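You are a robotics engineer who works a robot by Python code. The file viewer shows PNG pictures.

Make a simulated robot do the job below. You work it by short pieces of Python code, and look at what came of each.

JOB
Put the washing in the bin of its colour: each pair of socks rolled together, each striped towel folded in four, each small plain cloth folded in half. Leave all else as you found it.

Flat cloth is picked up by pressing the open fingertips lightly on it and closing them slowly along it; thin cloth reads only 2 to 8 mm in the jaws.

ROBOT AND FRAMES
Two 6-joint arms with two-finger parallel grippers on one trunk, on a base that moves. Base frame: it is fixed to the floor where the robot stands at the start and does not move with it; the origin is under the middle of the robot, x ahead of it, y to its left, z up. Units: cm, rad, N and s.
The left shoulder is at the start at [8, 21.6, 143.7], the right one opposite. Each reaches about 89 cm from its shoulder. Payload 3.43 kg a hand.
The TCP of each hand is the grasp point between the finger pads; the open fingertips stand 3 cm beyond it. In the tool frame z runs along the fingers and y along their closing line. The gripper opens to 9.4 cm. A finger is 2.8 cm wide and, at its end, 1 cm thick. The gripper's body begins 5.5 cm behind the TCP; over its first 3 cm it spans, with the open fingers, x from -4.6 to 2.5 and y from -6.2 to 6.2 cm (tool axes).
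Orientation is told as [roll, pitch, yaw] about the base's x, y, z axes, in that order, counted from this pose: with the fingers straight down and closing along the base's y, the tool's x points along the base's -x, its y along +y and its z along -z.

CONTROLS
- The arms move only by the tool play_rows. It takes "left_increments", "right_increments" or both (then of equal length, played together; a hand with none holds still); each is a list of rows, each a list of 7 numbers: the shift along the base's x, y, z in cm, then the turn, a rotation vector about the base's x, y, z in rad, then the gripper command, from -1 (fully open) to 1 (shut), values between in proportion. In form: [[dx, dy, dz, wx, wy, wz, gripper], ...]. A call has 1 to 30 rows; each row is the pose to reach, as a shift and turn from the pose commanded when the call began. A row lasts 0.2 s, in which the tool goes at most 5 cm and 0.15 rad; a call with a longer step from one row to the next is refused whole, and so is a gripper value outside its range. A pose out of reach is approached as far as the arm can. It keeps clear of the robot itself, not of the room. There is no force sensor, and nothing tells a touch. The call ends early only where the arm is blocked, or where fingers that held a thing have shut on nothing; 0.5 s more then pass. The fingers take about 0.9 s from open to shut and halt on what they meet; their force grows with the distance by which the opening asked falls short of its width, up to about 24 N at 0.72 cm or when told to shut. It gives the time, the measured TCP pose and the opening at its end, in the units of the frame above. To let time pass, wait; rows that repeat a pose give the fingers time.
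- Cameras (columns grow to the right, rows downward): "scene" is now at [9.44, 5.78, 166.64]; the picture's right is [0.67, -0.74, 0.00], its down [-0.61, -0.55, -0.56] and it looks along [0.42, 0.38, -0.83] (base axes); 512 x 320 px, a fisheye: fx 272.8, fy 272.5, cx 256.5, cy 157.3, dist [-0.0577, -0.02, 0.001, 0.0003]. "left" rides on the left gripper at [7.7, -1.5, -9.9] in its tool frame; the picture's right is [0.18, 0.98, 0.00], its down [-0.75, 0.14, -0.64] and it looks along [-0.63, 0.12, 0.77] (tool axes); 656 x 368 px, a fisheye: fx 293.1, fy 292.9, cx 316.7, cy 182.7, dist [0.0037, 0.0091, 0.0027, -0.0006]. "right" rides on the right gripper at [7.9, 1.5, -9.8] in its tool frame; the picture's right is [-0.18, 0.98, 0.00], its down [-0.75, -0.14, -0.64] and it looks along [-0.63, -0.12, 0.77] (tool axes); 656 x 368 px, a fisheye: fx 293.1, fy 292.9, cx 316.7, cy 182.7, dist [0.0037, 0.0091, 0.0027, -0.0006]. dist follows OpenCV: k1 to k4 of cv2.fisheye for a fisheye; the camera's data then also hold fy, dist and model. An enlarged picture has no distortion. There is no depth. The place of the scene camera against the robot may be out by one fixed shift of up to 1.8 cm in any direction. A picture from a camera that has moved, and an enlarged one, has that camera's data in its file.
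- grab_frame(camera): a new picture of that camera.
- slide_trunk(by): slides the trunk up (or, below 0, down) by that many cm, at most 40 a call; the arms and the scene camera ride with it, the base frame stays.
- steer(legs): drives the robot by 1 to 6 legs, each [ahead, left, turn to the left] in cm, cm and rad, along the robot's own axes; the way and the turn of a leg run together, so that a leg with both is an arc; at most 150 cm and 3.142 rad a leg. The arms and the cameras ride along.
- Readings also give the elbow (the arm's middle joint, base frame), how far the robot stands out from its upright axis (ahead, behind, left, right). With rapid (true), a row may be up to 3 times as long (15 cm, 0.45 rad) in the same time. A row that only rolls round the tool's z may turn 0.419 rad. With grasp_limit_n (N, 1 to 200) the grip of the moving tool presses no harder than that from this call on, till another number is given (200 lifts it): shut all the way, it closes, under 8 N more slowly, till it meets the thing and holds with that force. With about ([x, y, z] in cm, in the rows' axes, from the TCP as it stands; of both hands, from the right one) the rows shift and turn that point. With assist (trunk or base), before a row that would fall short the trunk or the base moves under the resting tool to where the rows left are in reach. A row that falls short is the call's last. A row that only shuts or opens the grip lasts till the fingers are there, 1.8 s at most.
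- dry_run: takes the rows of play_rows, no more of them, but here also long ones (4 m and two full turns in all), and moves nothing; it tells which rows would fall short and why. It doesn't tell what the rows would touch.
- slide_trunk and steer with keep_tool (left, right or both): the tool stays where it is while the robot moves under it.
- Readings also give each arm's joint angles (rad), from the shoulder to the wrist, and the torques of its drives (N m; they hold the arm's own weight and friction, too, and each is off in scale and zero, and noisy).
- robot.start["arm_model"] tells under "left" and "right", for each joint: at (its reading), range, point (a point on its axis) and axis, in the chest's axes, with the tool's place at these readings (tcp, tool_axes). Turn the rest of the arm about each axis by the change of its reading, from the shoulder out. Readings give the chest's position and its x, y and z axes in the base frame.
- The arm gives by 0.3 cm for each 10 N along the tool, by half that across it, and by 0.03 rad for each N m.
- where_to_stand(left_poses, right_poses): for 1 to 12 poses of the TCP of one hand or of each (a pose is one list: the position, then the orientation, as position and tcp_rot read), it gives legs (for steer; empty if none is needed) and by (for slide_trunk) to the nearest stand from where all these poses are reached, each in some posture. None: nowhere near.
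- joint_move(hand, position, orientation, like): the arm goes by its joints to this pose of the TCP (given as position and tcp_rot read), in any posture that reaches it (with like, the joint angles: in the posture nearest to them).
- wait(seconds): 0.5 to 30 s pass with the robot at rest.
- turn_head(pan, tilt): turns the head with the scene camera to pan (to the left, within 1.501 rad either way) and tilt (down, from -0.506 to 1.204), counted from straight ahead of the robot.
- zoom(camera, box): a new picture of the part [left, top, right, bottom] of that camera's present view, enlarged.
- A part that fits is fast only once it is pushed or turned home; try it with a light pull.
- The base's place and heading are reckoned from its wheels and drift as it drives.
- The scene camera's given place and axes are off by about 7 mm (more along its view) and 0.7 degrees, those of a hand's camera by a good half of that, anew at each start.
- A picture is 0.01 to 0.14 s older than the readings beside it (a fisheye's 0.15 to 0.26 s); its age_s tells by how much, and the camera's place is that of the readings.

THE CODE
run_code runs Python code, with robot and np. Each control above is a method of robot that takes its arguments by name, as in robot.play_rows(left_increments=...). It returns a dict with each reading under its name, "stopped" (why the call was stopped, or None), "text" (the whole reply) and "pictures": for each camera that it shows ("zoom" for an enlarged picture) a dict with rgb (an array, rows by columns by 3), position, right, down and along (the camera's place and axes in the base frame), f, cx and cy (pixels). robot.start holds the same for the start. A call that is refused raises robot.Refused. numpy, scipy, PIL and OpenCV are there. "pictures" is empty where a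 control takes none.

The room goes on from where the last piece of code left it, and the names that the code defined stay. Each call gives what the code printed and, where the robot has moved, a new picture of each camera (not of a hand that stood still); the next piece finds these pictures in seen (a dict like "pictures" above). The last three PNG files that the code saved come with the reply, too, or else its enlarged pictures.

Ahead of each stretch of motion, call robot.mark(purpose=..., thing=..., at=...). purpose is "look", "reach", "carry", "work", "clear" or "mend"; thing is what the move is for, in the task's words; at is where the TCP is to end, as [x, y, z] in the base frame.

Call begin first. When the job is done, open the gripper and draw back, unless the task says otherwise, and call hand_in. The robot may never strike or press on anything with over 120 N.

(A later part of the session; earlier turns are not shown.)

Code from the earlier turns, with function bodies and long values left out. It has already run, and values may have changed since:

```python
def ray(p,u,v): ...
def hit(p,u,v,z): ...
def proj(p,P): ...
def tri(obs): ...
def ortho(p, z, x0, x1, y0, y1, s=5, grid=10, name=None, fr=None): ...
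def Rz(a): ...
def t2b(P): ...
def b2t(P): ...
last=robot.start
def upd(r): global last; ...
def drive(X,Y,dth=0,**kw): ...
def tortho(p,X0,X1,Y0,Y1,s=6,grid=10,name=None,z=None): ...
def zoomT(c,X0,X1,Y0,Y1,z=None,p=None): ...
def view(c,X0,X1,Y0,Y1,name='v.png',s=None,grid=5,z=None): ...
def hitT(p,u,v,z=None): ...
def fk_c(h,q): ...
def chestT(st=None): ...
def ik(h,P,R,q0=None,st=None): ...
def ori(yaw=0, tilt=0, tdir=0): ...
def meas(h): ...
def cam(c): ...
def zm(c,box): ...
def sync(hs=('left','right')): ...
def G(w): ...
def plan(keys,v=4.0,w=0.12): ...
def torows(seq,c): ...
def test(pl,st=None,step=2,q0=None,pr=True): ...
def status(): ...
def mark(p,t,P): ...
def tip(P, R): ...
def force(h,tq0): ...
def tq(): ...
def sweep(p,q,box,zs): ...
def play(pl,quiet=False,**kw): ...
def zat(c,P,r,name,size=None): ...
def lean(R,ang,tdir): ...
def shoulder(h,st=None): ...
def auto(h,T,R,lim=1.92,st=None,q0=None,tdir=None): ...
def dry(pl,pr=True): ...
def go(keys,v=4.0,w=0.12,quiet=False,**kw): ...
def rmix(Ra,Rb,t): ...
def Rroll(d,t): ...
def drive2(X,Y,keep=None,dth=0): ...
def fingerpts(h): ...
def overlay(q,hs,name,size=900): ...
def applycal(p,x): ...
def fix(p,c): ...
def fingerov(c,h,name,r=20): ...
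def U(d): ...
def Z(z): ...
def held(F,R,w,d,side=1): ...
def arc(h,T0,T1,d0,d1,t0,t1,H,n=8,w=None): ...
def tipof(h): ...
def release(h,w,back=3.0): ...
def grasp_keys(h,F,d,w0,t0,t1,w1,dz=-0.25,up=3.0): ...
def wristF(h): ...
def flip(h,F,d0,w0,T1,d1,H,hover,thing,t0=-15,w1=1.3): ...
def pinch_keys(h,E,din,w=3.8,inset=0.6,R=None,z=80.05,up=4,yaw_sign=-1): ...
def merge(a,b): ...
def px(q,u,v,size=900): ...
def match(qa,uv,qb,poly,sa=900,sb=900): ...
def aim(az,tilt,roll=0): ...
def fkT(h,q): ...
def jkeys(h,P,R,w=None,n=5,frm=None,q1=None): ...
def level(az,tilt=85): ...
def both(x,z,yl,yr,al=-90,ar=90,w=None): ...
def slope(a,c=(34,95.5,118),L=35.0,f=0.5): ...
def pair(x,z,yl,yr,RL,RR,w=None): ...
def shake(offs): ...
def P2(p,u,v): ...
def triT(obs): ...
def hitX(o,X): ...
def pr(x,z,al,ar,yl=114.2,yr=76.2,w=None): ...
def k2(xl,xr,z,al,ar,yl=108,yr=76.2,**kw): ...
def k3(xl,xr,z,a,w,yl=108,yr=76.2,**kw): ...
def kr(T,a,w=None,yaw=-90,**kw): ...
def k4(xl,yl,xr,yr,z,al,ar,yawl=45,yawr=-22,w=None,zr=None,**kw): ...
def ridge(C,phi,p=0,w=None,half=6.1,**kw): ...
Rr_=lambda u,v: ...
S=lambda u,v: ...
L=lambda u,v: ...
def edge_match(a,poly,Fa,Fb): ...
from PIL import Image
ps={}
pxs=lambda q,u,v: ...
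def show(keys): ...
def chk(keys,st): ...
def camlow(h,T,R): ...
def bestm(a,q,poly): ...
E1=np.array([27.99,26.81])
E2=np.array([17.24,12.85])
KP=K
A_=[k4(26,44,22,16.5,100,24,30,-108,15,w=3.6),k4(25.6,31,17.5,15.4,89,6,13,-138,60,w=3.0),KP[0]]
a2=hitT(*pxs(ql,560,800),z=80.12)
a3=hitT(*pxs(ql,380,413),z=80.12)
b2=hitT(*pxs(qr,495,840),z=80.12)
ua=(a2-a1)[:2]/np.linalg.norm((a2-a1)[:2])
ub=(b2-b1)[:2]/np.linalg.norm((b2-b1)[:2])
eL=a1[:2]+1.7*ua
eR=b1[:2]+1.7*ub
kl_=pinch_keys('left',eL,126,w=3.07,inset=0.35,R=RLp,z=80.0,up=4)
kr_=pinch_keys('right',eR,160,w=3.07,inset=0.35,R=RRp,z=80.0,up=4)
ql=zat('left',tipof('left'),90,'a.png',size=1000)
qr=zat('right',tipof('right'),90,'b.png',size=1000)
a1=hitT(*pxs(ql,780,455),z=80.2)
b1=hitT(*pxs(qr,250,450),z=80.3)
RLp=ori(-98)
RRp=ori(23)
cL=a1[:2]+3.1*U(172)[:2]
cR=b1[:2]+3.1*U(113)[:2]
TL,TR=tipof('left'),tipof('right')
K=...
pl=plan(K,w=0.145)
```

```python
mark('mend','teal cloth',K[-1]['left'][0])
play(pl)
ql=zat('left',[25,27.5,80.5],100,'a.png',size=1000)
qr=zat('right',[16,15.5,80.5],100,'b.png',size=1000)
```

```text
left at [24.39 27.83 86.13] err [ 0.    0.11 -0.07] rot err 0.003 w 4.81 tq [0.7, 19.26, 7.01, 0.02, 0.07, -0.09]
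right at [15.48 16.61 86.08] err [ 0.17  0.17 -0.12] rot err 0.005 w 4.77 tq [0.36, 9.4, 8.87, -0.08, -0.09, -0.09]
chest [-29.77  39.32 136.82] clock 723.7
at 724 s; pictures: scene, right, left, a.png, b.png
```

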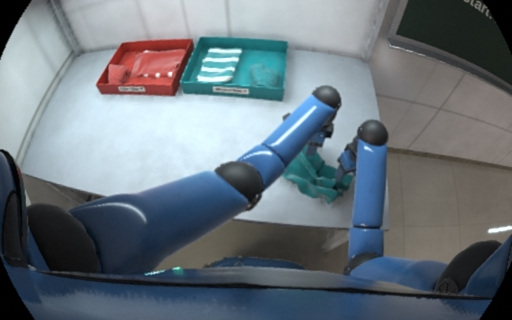

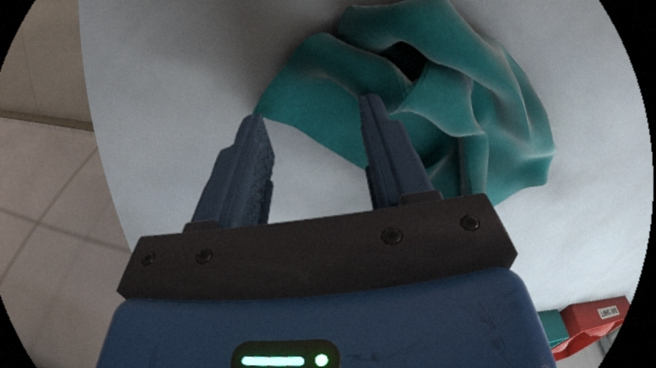

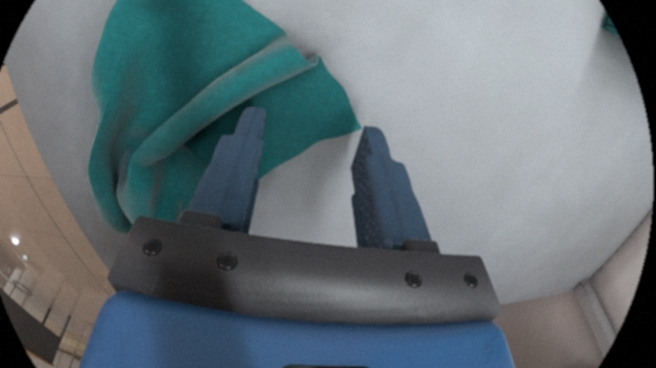

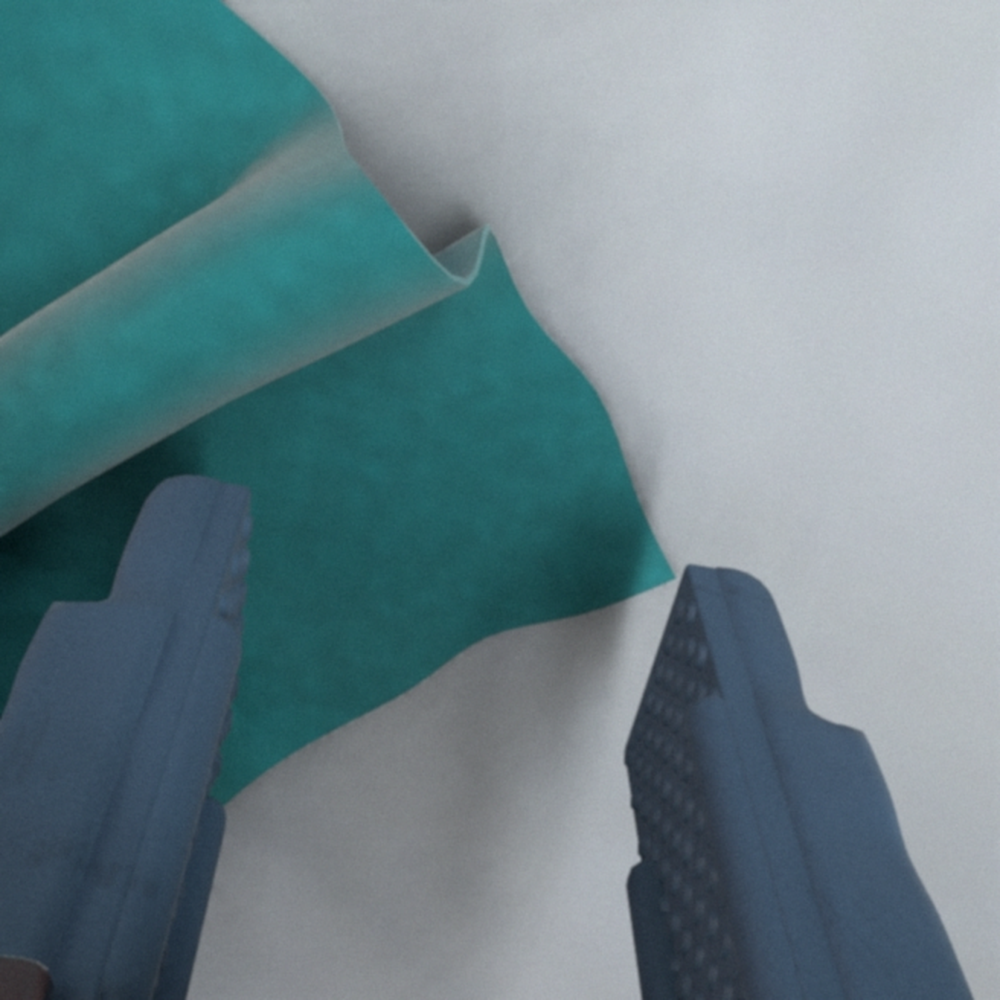

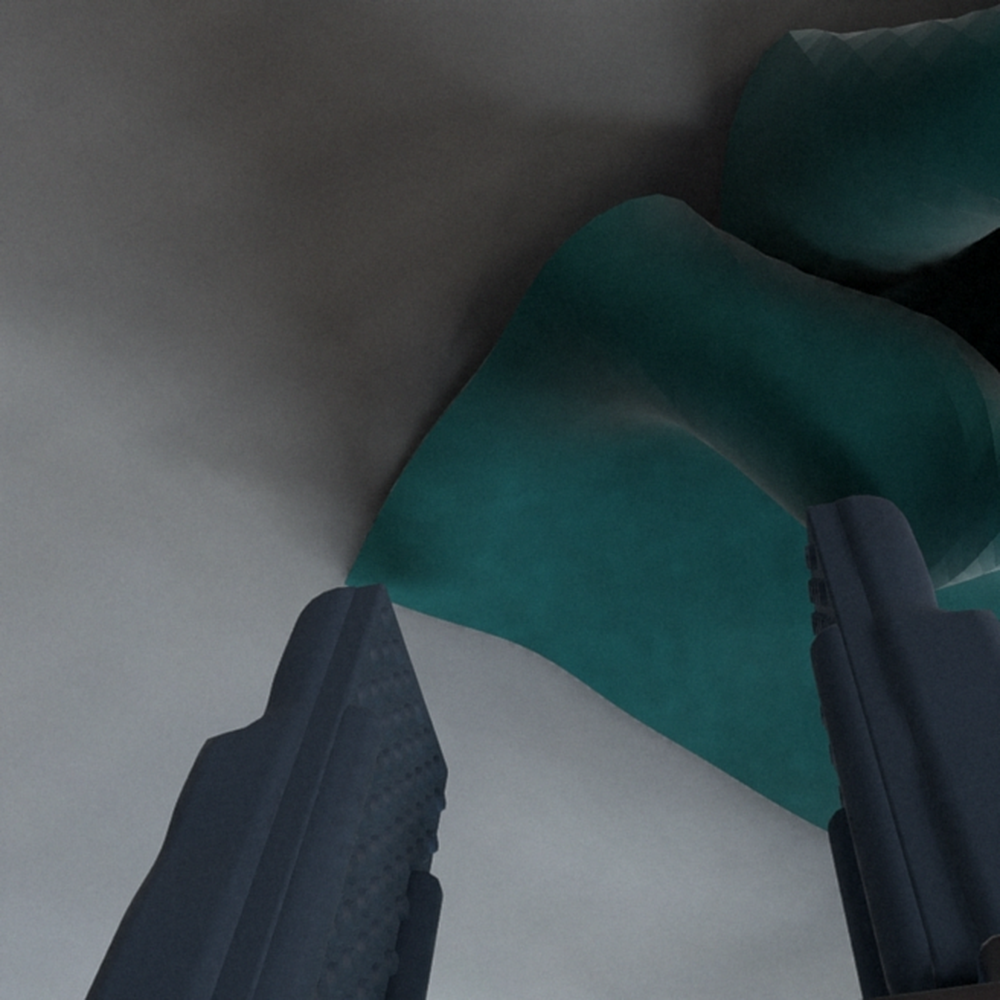

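```python
a1=hitT(*pxs(ql,675,578),z=80.15); b1=hitT(*pxs(qr,347,581),z=80.15); print(a1,b1)
cL=a1[:2]+3.25*U(172)[:2]; cR=b1[:2]+3.25*U(113)[:2]-np.array([0.15,0.15])
def two(zz,w,cl=None,cr=None,**kw):
    cl=cL if cl is None else cl; cr=cR if cr is None else cr
    return dict(left=(tip(np.array([*cl,zz]),RLp),RLp,w),right=(tip(np.array([*cr,zz]),RRp),RRp,w),**kw)
K=[two(80.0,4.8,n=3),{'n':1},two(80.0,0,cL+0.4*U(172)[:2],cR+0.4*U(113)[:2],n=9),{'n':2}]
mark('reach','teal cloth',K[0]['left'][0])
go(K)
ql=zat('left',tipof('left'),100,'a.png',size=1000)
qr=zat('right',tipof('right'),100,'b.png',size=1000)
```

```text
[27.53 27.01 80.15] [16.93 13.   80.15]
left at [24.   27.64 83.18] err [0.09 0.12 0.18] rot err 0.004 w 0.24 tq [0.83, 16.45, 5.68, -0.11, -0.03, -0.04]
right at [15.49 16.38 83.2 ] err [0.14 0.17 0.2 ] rot err 0.008 w 0.53 tq [0.4, 6.88, 5.86, -0.43, -0.12, -0.07]
chest [-29.88  39.37 136.82] clock 735.3
at 735 s; pictures: scene, right, left, a.png, b.png
```

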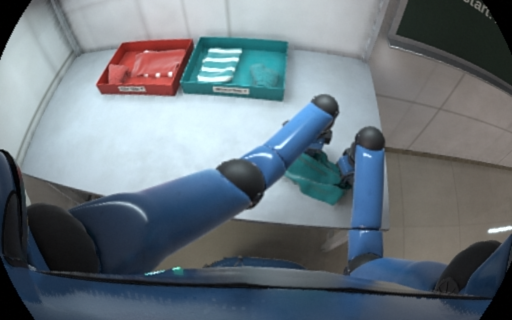

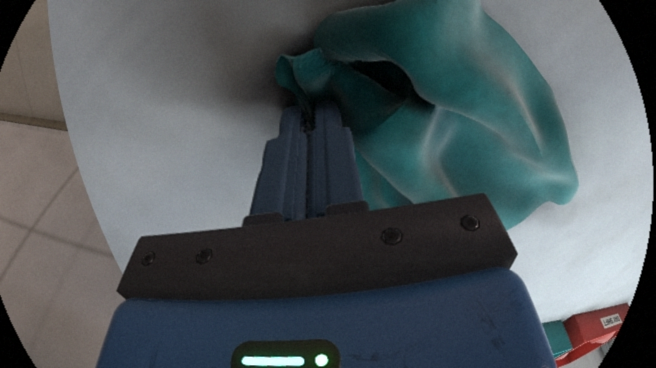

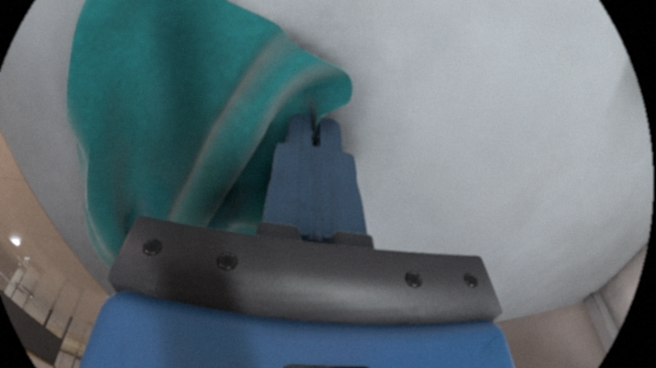

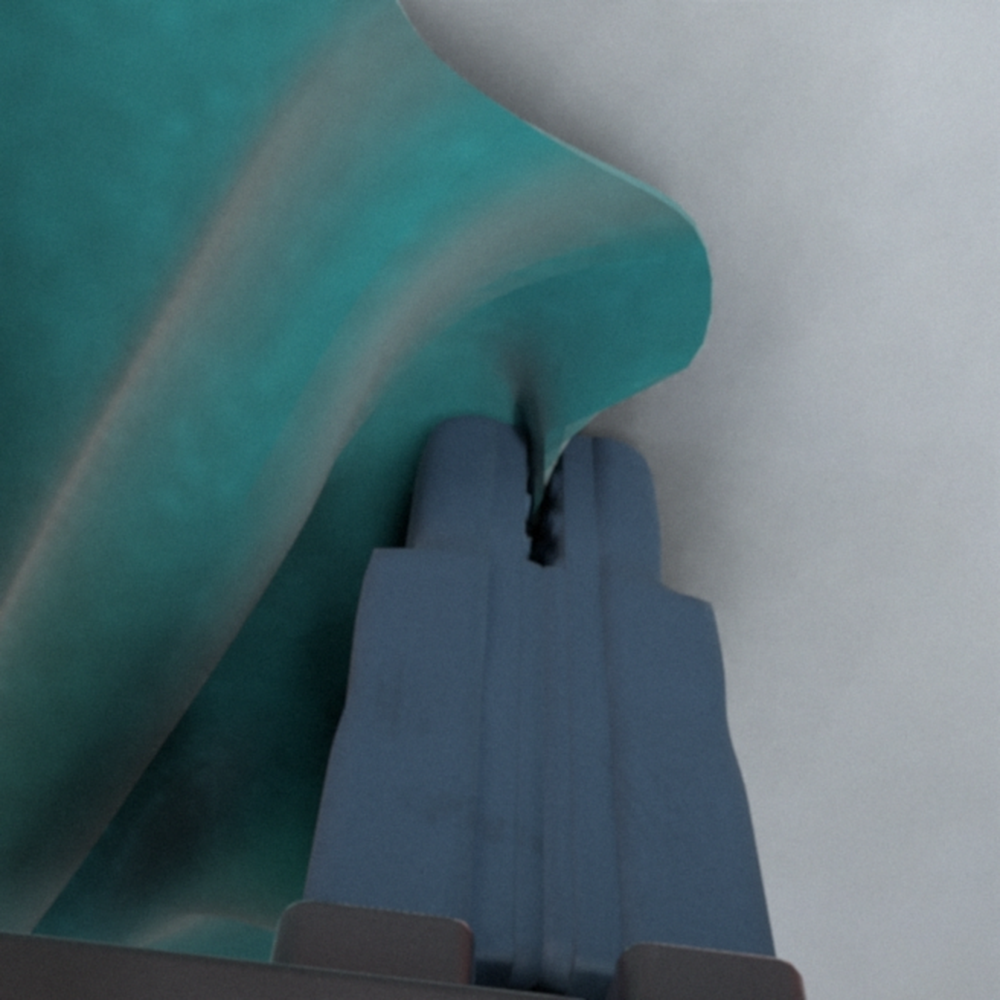

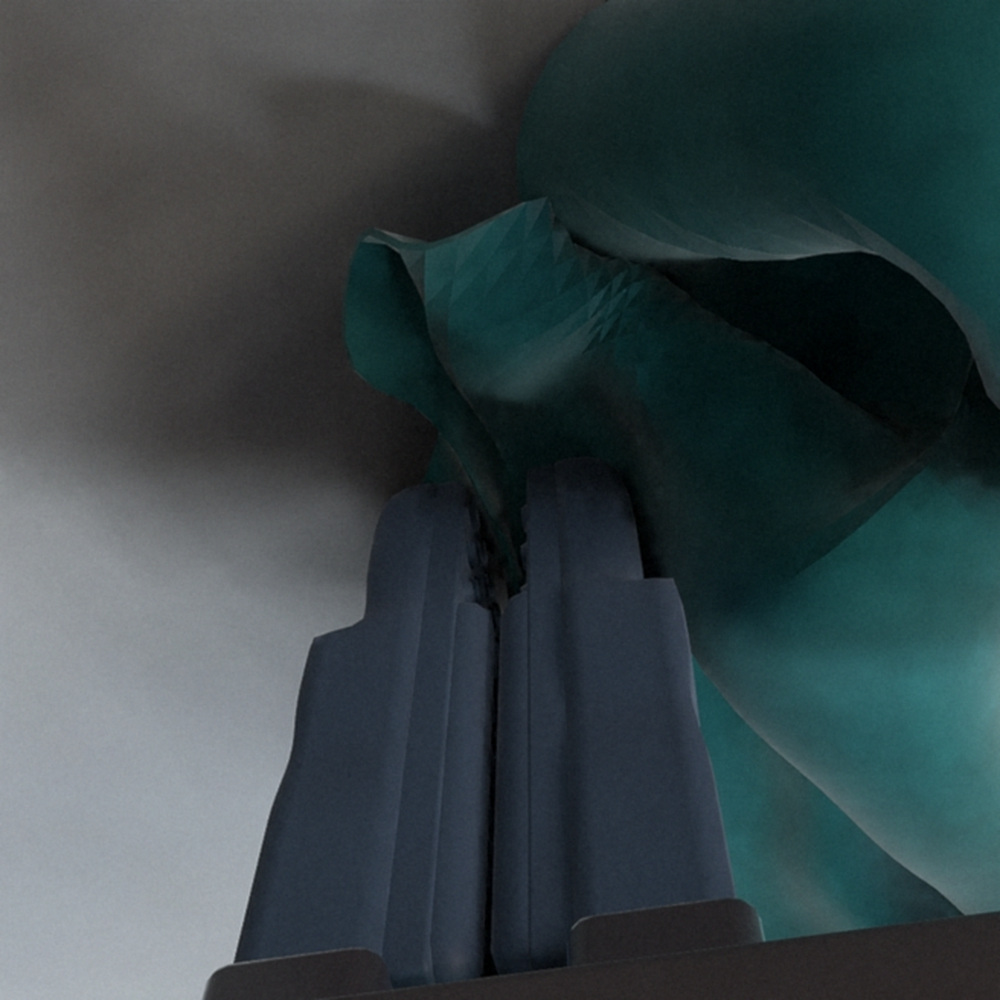

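```python
def kd(xl,yl,xr,yr,z,a,yawl=-55,yawr=55,tl=160,tr=200,w=0,zr=None,ar=None,**kw):
    RL_=lean(ori(yawl),a,tl); RR_=lean(ori(yawr),a if ar is None else ar,tr)
    return dict(left=(tip(np.array([xl,yl,z],float),RL_),RL_,w),right=(tip(np.array([xr,yr,z if zr is None else zr],float),RR_),RR_,w),**kw)
K=[kd(24.3,30,16.8,17.8,86,6,-92,28,ar=10),kd(25.5,38,22,23.5,97,26,-72,42),kd(27,47.2,27,31.6,108,44,-55,55)]
mark('work','teal cloth',K[-1]['left'][0])
go(K,v=3.5)
upd(robot.wait(seconds=0.8))
qs=zat('scene',[26,39.4,97],55,'a.png',size=1000)
for c,n in (('left','b.png'),('right','c.png')):
    p=cam(c); ps[c]=p
    Image.fromarray(p['rgb']).resize((1312,736),Image.LANCZOS).save(n)
```

```text
left at [ 25.06  48.02 110.08] err [ 0.01  0.1  -0.08] rot err 0.004 w 0.23 tq [0.06, 11.2, 6.0, -0.03, 0.93, -0.06]
right at [ 25.18  31.02 110.07] err [ 0.14  0.13 -0.09] rot err 0.002 w 0.21 tq [0.48, 11.65, 7.69, 0.07, 1.14, -0.08]
chest [-29.76  39.27 136.82] clock 738.1
at 740 s; pictures: scene, right, left, a.png, b.png, c.png
```

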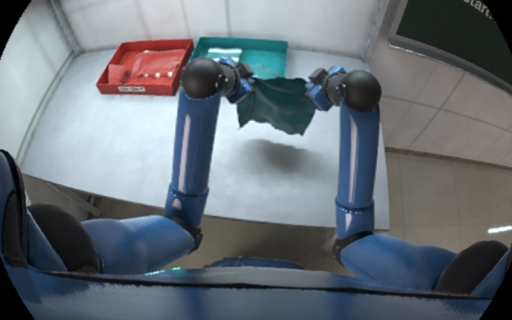

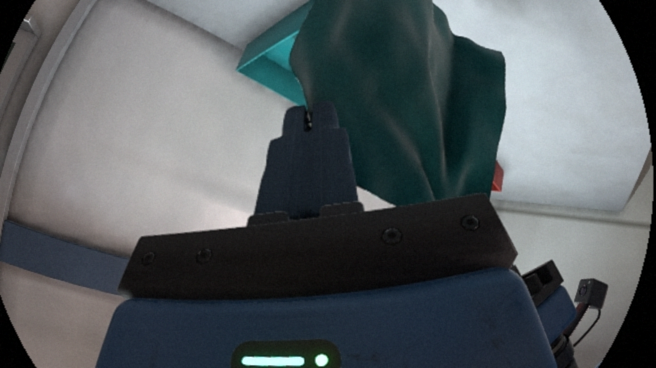

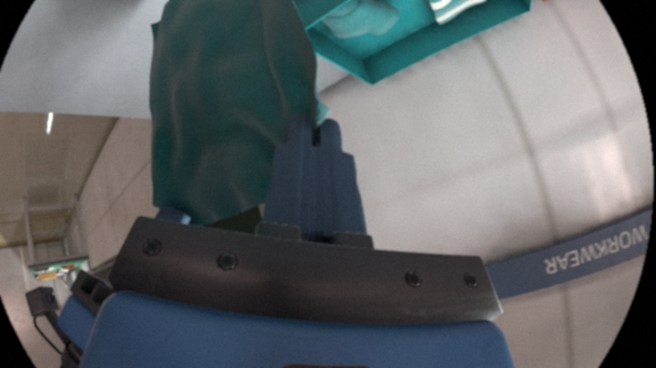

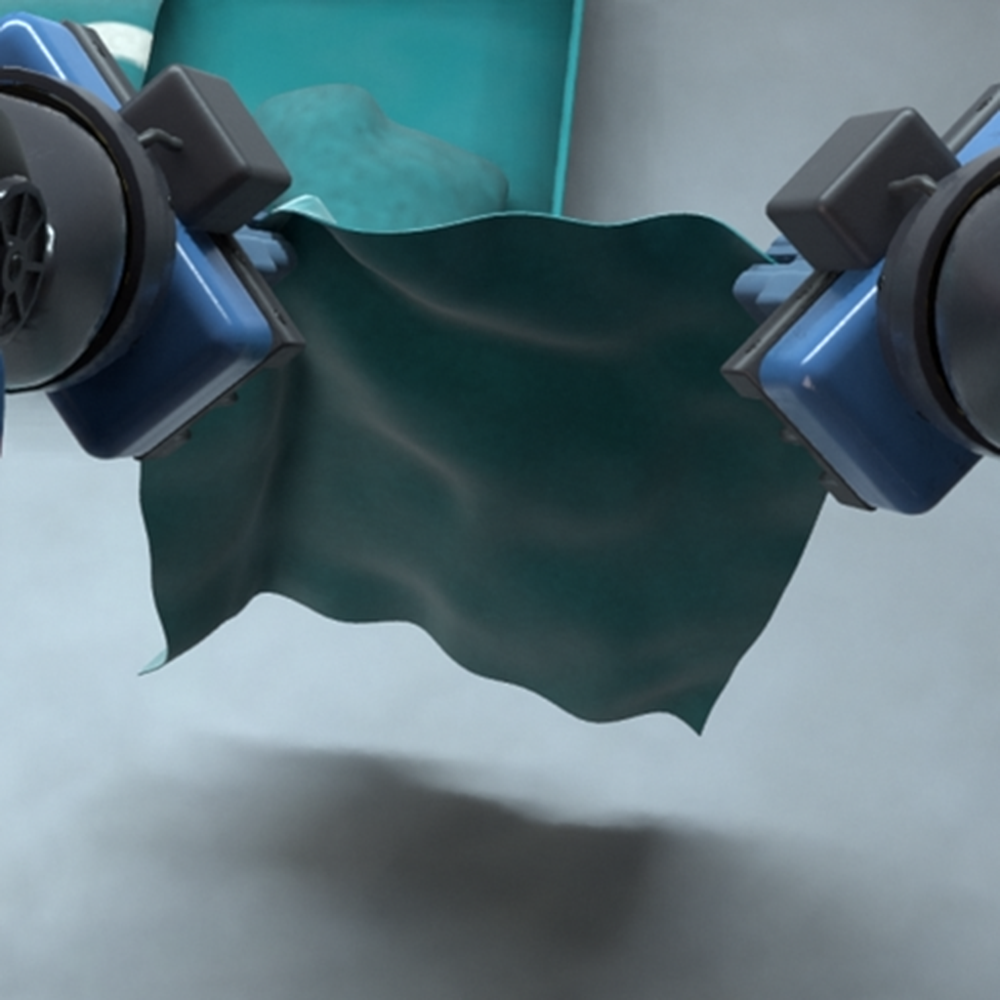

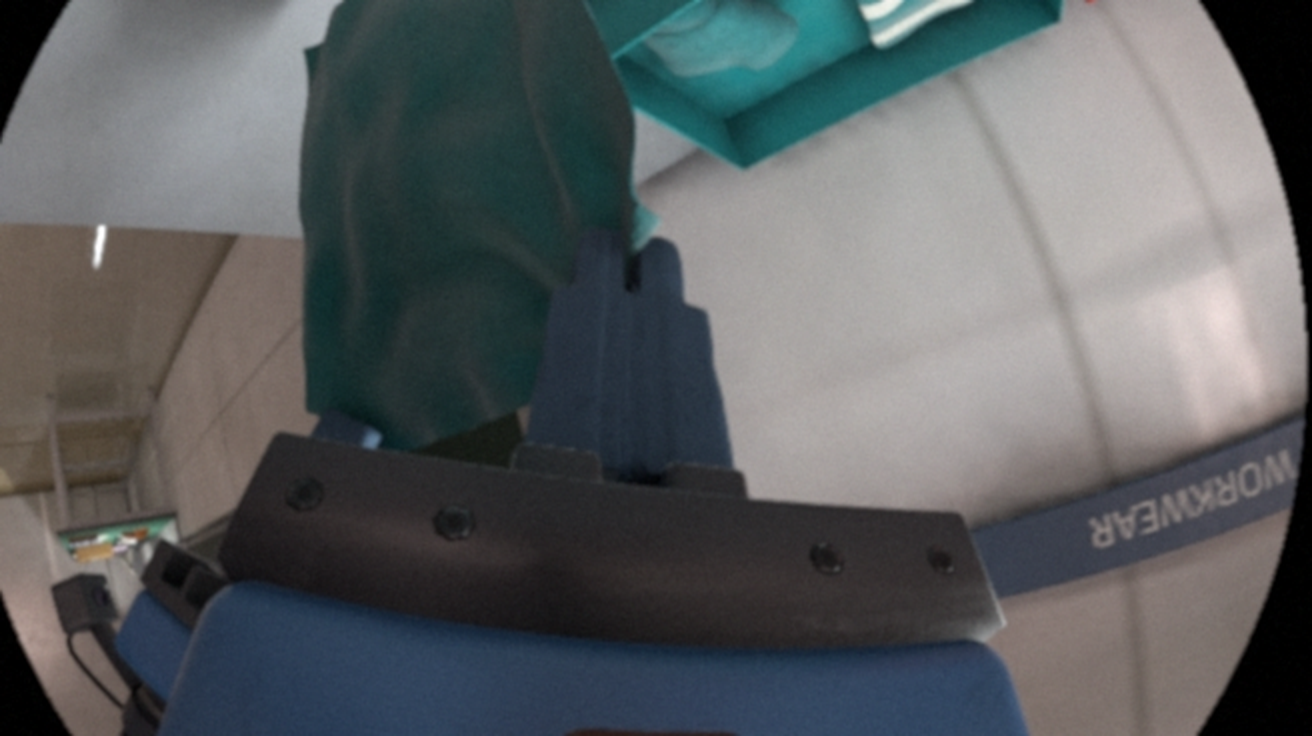

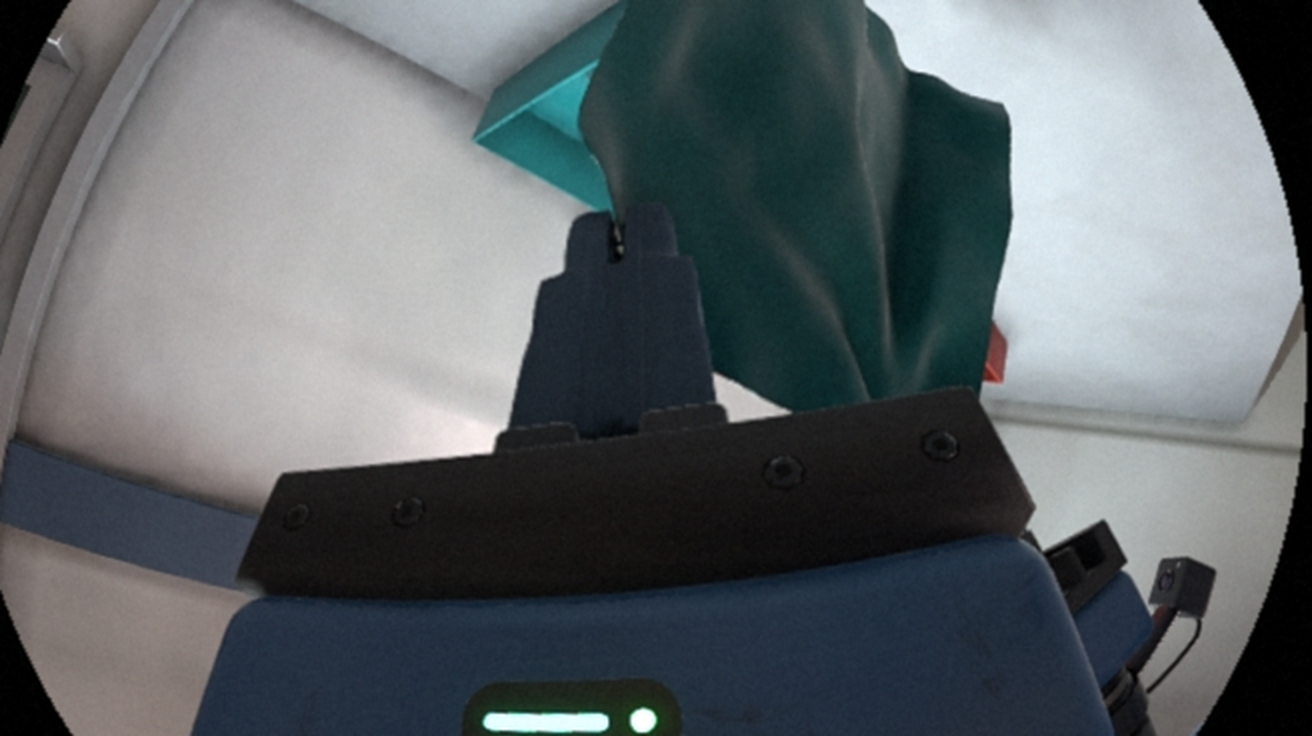

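```python
print('LL',triT([pxs(qs,139,675),P2(ps['right'],1003,103)]),triT([pxs(qs,165,655),P2(ps['right'],1003,103)]))
print('LR',triT([pxs(qs,700,736),P2(ps['left'],304,48)]))
print('wave',triT([pxs(qs,265,592),P2(ps['right'],908,68)]))
print(tipof('left'),tipof('right'))
ql=zat('left',tipof('left'),60,'a.png',size=1000)
qr=zat('right',tipof('right'),60,'b.png',size=1000)
qr2=zat('right',[27,48,88],70,'c.png',size=1000)
```

```text
LL (array([25.4, 51.4, 88. ]), array([0.08, 0.08])) (array([25.2, 50.3, 89.2]), array([0.38, 0.38]))
LR (array([27. , 30.6, 84.4]), array([0.02, 0.02]))
wave (array([29.8, 47.3, 87.5]), array([0.02, 0.02]))
[ 27.   47.2 108. ] [ 27.   31.6 108. ]
at 740 s; pictures: a.png, b.png, c.png
```

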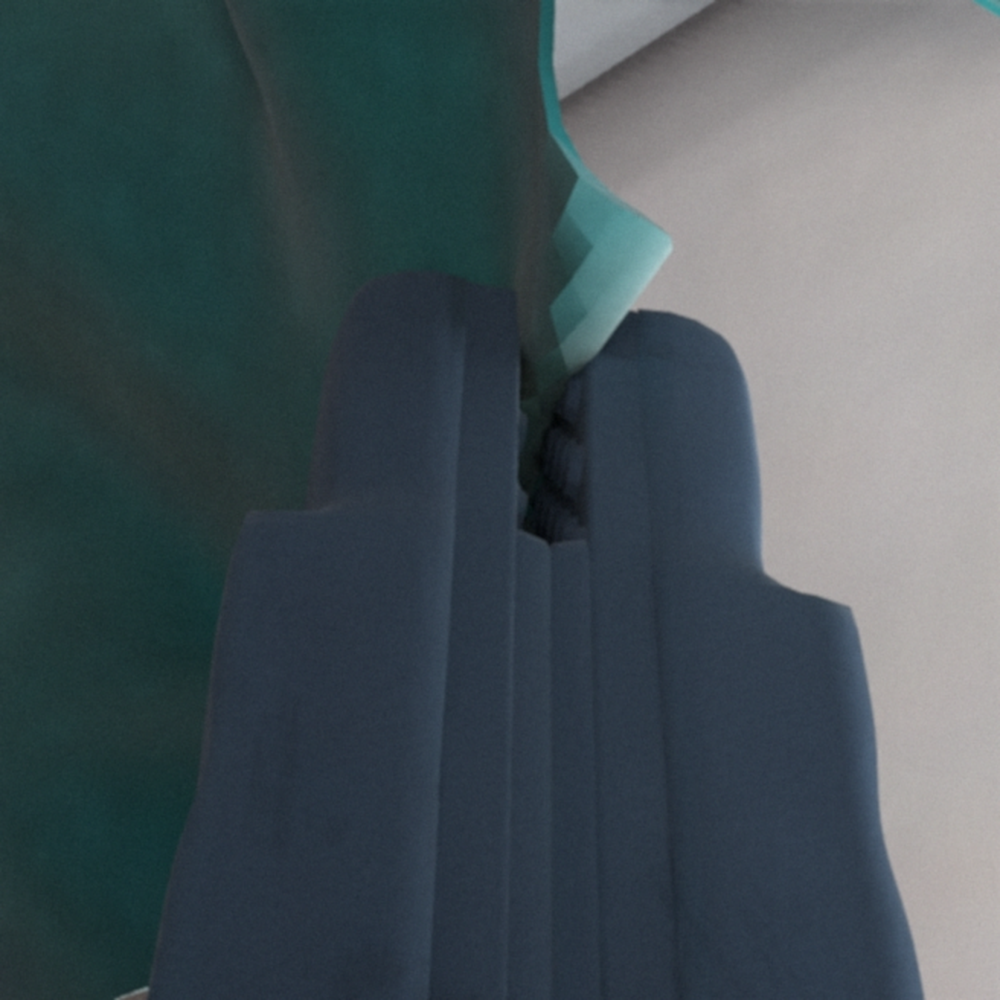

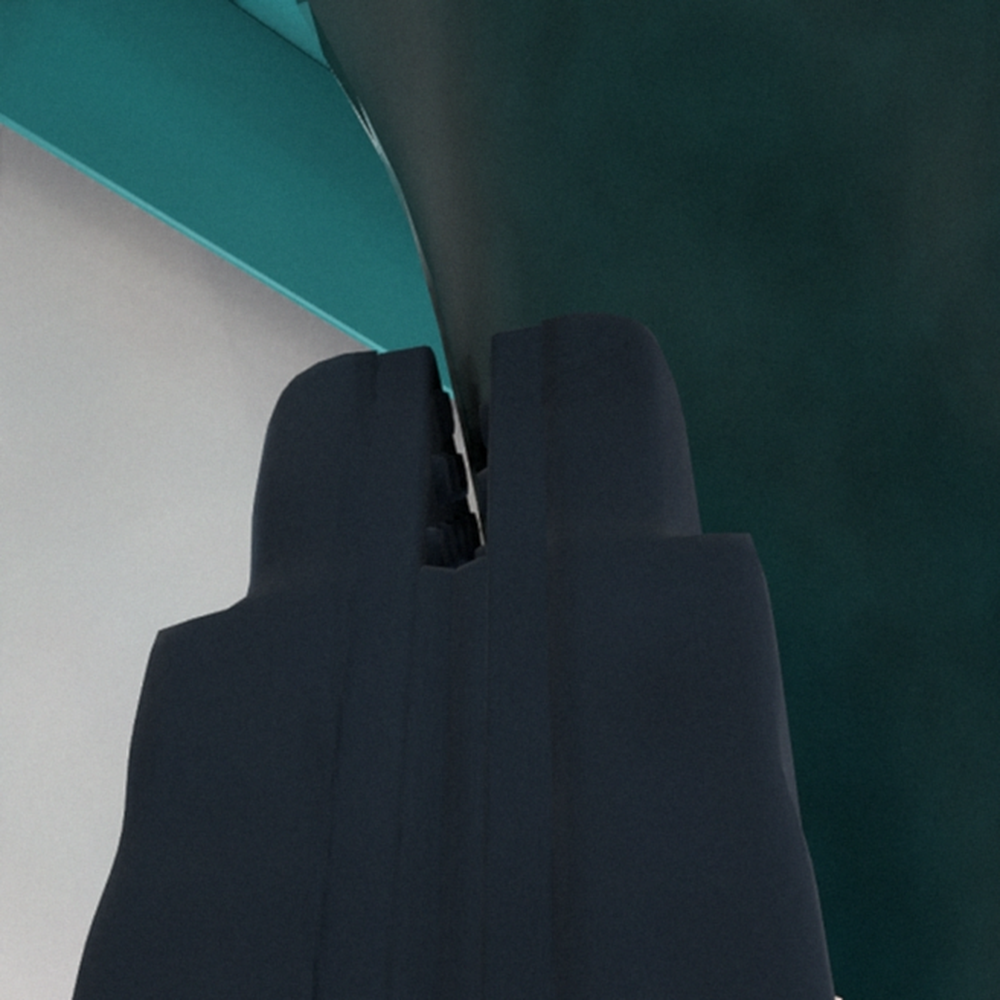

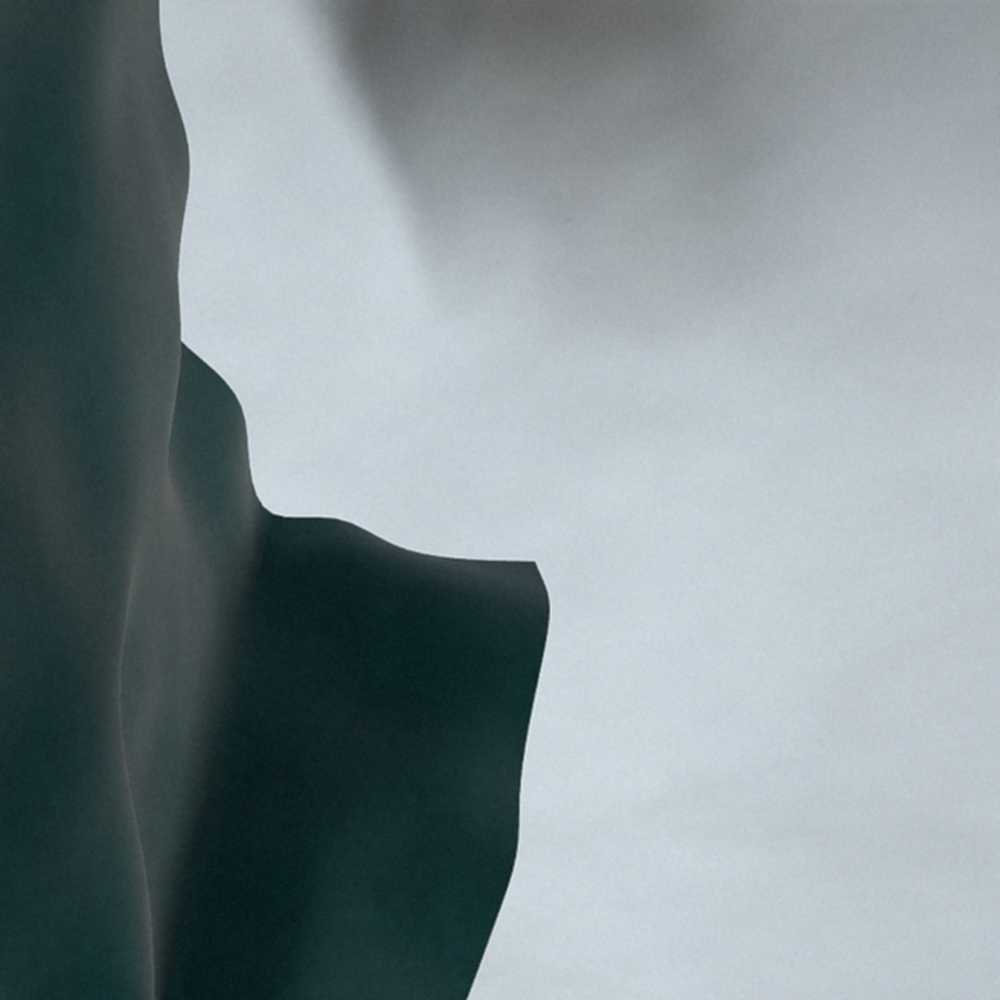

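```python
K=[kd(67,71.6,67,52.8,104.5,60,tl=168,tr=192,zr=108),kd(62,71.6,62,52.8,101,54,tl=168,tr=192,zr=104),kd(49,71.6,49,52.8,91,32,-50,50,tl=168,tr=192,zr=93.5),kd(56,71.6,56,52.8,91,30,-48,48,tl=168,tr=192,zr=93.5),kd(60.5,71.6,63,52.8,85,24,-45,45,tl=168,tr=192,ar=30)]
for zc in (120,123,126):
    print(zc); chk(K,(-21.5,62.3,zc))
camlow('left',[49,71.6,91],lean(ori(-50),32,168))
camlow('left',[60.5,71.6,85],lean(ori(-45),24,168))
camlow('right',[63,52.8,85],lean(ori(45),30,192))
```

```text
120
    l e0.00 q4 1.14 q6 -1.07 q7 -0.83| r e0.00 q4 1.15 q6 -1.14 q7 -0.82| 
    l e0.00 q4 1.35 q6 -1.26 q7 -0.80| r e0.00 q4 1.36 q6 -1.32 q7 -0.80| 
    l e0.00 q4 1.63 q6 -1.72 q7 -0.68| r e0.00 q4 1.65 q6 -1.77 q7 -0.68| 
    l e0.00 q4 1.25 q6 -1.57 q7 -0.66| r e0.00 q4 1.27 q6 -1.62 q7 -0.67| 
    l e0.00 q4 0.64 q6 -1.29 q7 -0.63| r e0.00 q4 0.57 q6 -1.13 q7 -0.64| 
123
    l e0.00 q4 1.12 q6 -1.02 q7 -0.83| r e0.00 q4 1.15 q6 -1.08 q7 -0.83| 
    l e0.00 q4 1.33 q6 -1.20 q7 -0.81| r e0.00 q4 1.35 q6 -1.26 q7 -0.81| 
    l e0.00 q4 1.61 q6 -1.64 q7 -0.68| r e0.00 q4 1.63 q6 -1.71 q7 -0.68| 
    l e0.00 q4 1.22 q6 -1.51 q7 -0.67| r e0.00 q4 1.25 q6 -1.56 q7 -0.67| 
    l e0.00 q4 0.54 q6 -1.19 q7 -0.63| r e0.00 q4 0.41 q6 -1.01 q7 -0.65| 
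126
    l e0.00 q4 1.10 q6 -0.95 q7 -0.84| r e0.00 q4 1.13 q6 -1.03 q7 -0.83| 
    l e0.00 q4 1.30 q6 -1.14 q7 -0.81| r e0.00 q4 1.33 q6 -1.20 q7 -0.81| 
    l e0.00 q4 1.57 q6 -1.57 q7 -0.68| r e0.00 q4 1.60 q6 -1.63 q7 -0.68| 
    l e0.00 q4 1.18 q6 -1.43 q7 -0.67| r e0.00 q4 1.22 q6 -1.49 q7 -0.67| 
    l e0.00 q4 0.30 q6 -1.02 q7 -0.64| r e0.47 q4 0.22 q6 -0.85 q7 -0.66| 
cam [37.25 77.73 98.24]
[[39.1  70.28 95.14]
 [37.54 70.61 97.69]
 [42.83 65.02 98.11]
 [47.46 78.5  99.19]
 [36.25 70.89 99.81]]
cam [49.48 76.94 93.83]
[[51.43 69.6  90.54]
 [55.95 64.69 92.96]
 [50.24 69.86 93.28]
 [59.63 78.49 93.29]
 [49.24 70.07 95.56]]
cam [51.07 47.15 92.36]
[[53.41 54.69 89.62]
 [51.94 54.37 92.22]
 [57.65 59.54 92.6 ]
 [61.29 45.73 93.  ]
 [50.72 54.11 94.39]]
at 740 s; pictures: none, as the robot has not moved
```

```python
mark('carry','teal cloth',np.array([64.5,71.6,107]))
drive2(-22,62.6)
print(tipof('left'),tipof('right'))
c_=b2t(np.array(last['chest position'])); print(c_)
dz=c_[2]-121
K=[kd(46,71.2,46,53.6,113,54,tl=164,tr=196,zr=115.5),kd(60,71.4,60,53.0,119.5,60,tl=168,tr=192,zr=122.8),kd(66.5,71.4,66.5,53.0,105.5+dz,60,tl=168,tr=192,zr=108.8+dz)]
pl=plan(K,v=3.0); dry(pl)
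```

```text
left at [ 32.98  71.63 110.07] err [0. 0. 0.] rot err 0.000 w 0.23 tq [0.43, 11.4, 6.29, 0.02, 0.88, -0.04]
right at [ 33.15  54.66 110.04] err [0. 0. 0.] rot err 0.000 w 0.21 tq [0.13, 12.09, 7.69, -0.03, 1.09, -0.09]
chest [-21.83  62.67 136.82] clock 743.4
[ 34.94  70.93 107.92] [ 35.11  55.38 107.89]
[-21.83  62.67 136.82]
12 rows: every row is in reach
at 744 s; pictures: scene, right, left
```

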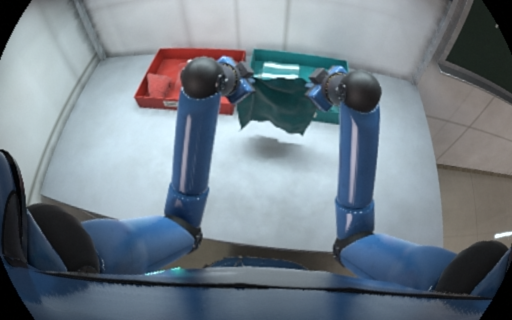

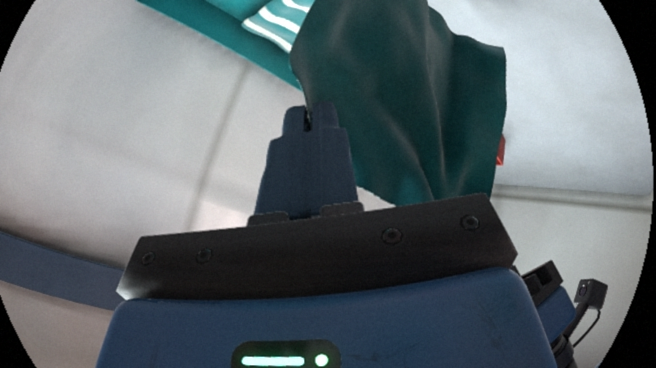

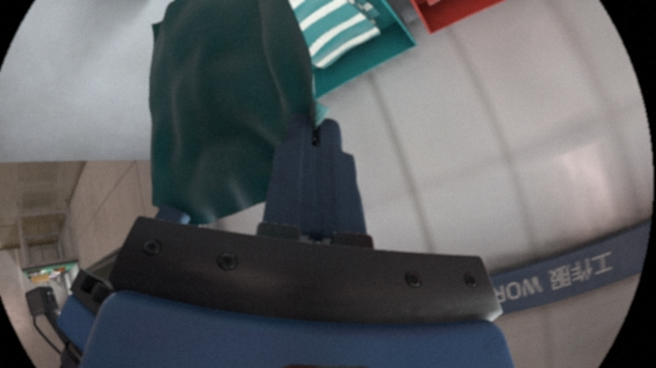

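```python
K=[kd(46,70.9,46,54.2,113,54,tl=164,tr=196,zr=115.5),kd(60,70.9,60,53.6,119.5,60,tl=168,tr=192,zr=122.8),kd(66.5,70.9,66.5,53.5,105.8+dz,60,tl=168,tr=192,zr=109.0+dz)]
mark('carry','teal cloth',K[-1]['left'][0]-np.array([0,0,dz]))
go(K,v=3.0,quiet=True)
upd(robot.slide_trunk(by=-float(dz))); upd(robot.wait(seconds=0.6)); sync(); status()
qs=zat('scene',[64,62.6,90],42,'a.png',size=1000)
for c,n in (('left','b.png'),('right','c.png')):
    p=cam(c); ps[c]=p
    Image.fromarray(p['rgb']).resize((1312,736),Image.LANCZOS).save(n)
print(tipof('left'),tipof('right'))
```

```text
left at [ 64.02  71.33 107.44] err [0. 0. 0.] rot err 0.000 w 0.24 tq [4.6, 21.87, 7.45, -0.86, 0.9, 0.0]
right at [ 63.95  53.2  110.6 ] err [0. 0. 0.] rot err 0.000 w 0.21 tq [4.21, 24.51, 10.03, -1.27, 1.61, -0.02]
chest [-21.82  62.68 121.01] clock 750.0
[ 66.55  70.77 105.94] [ 66.49  53.75 109.09]
at 750 s; pictures: scene, right, left, a.png, b.png, c.png
```

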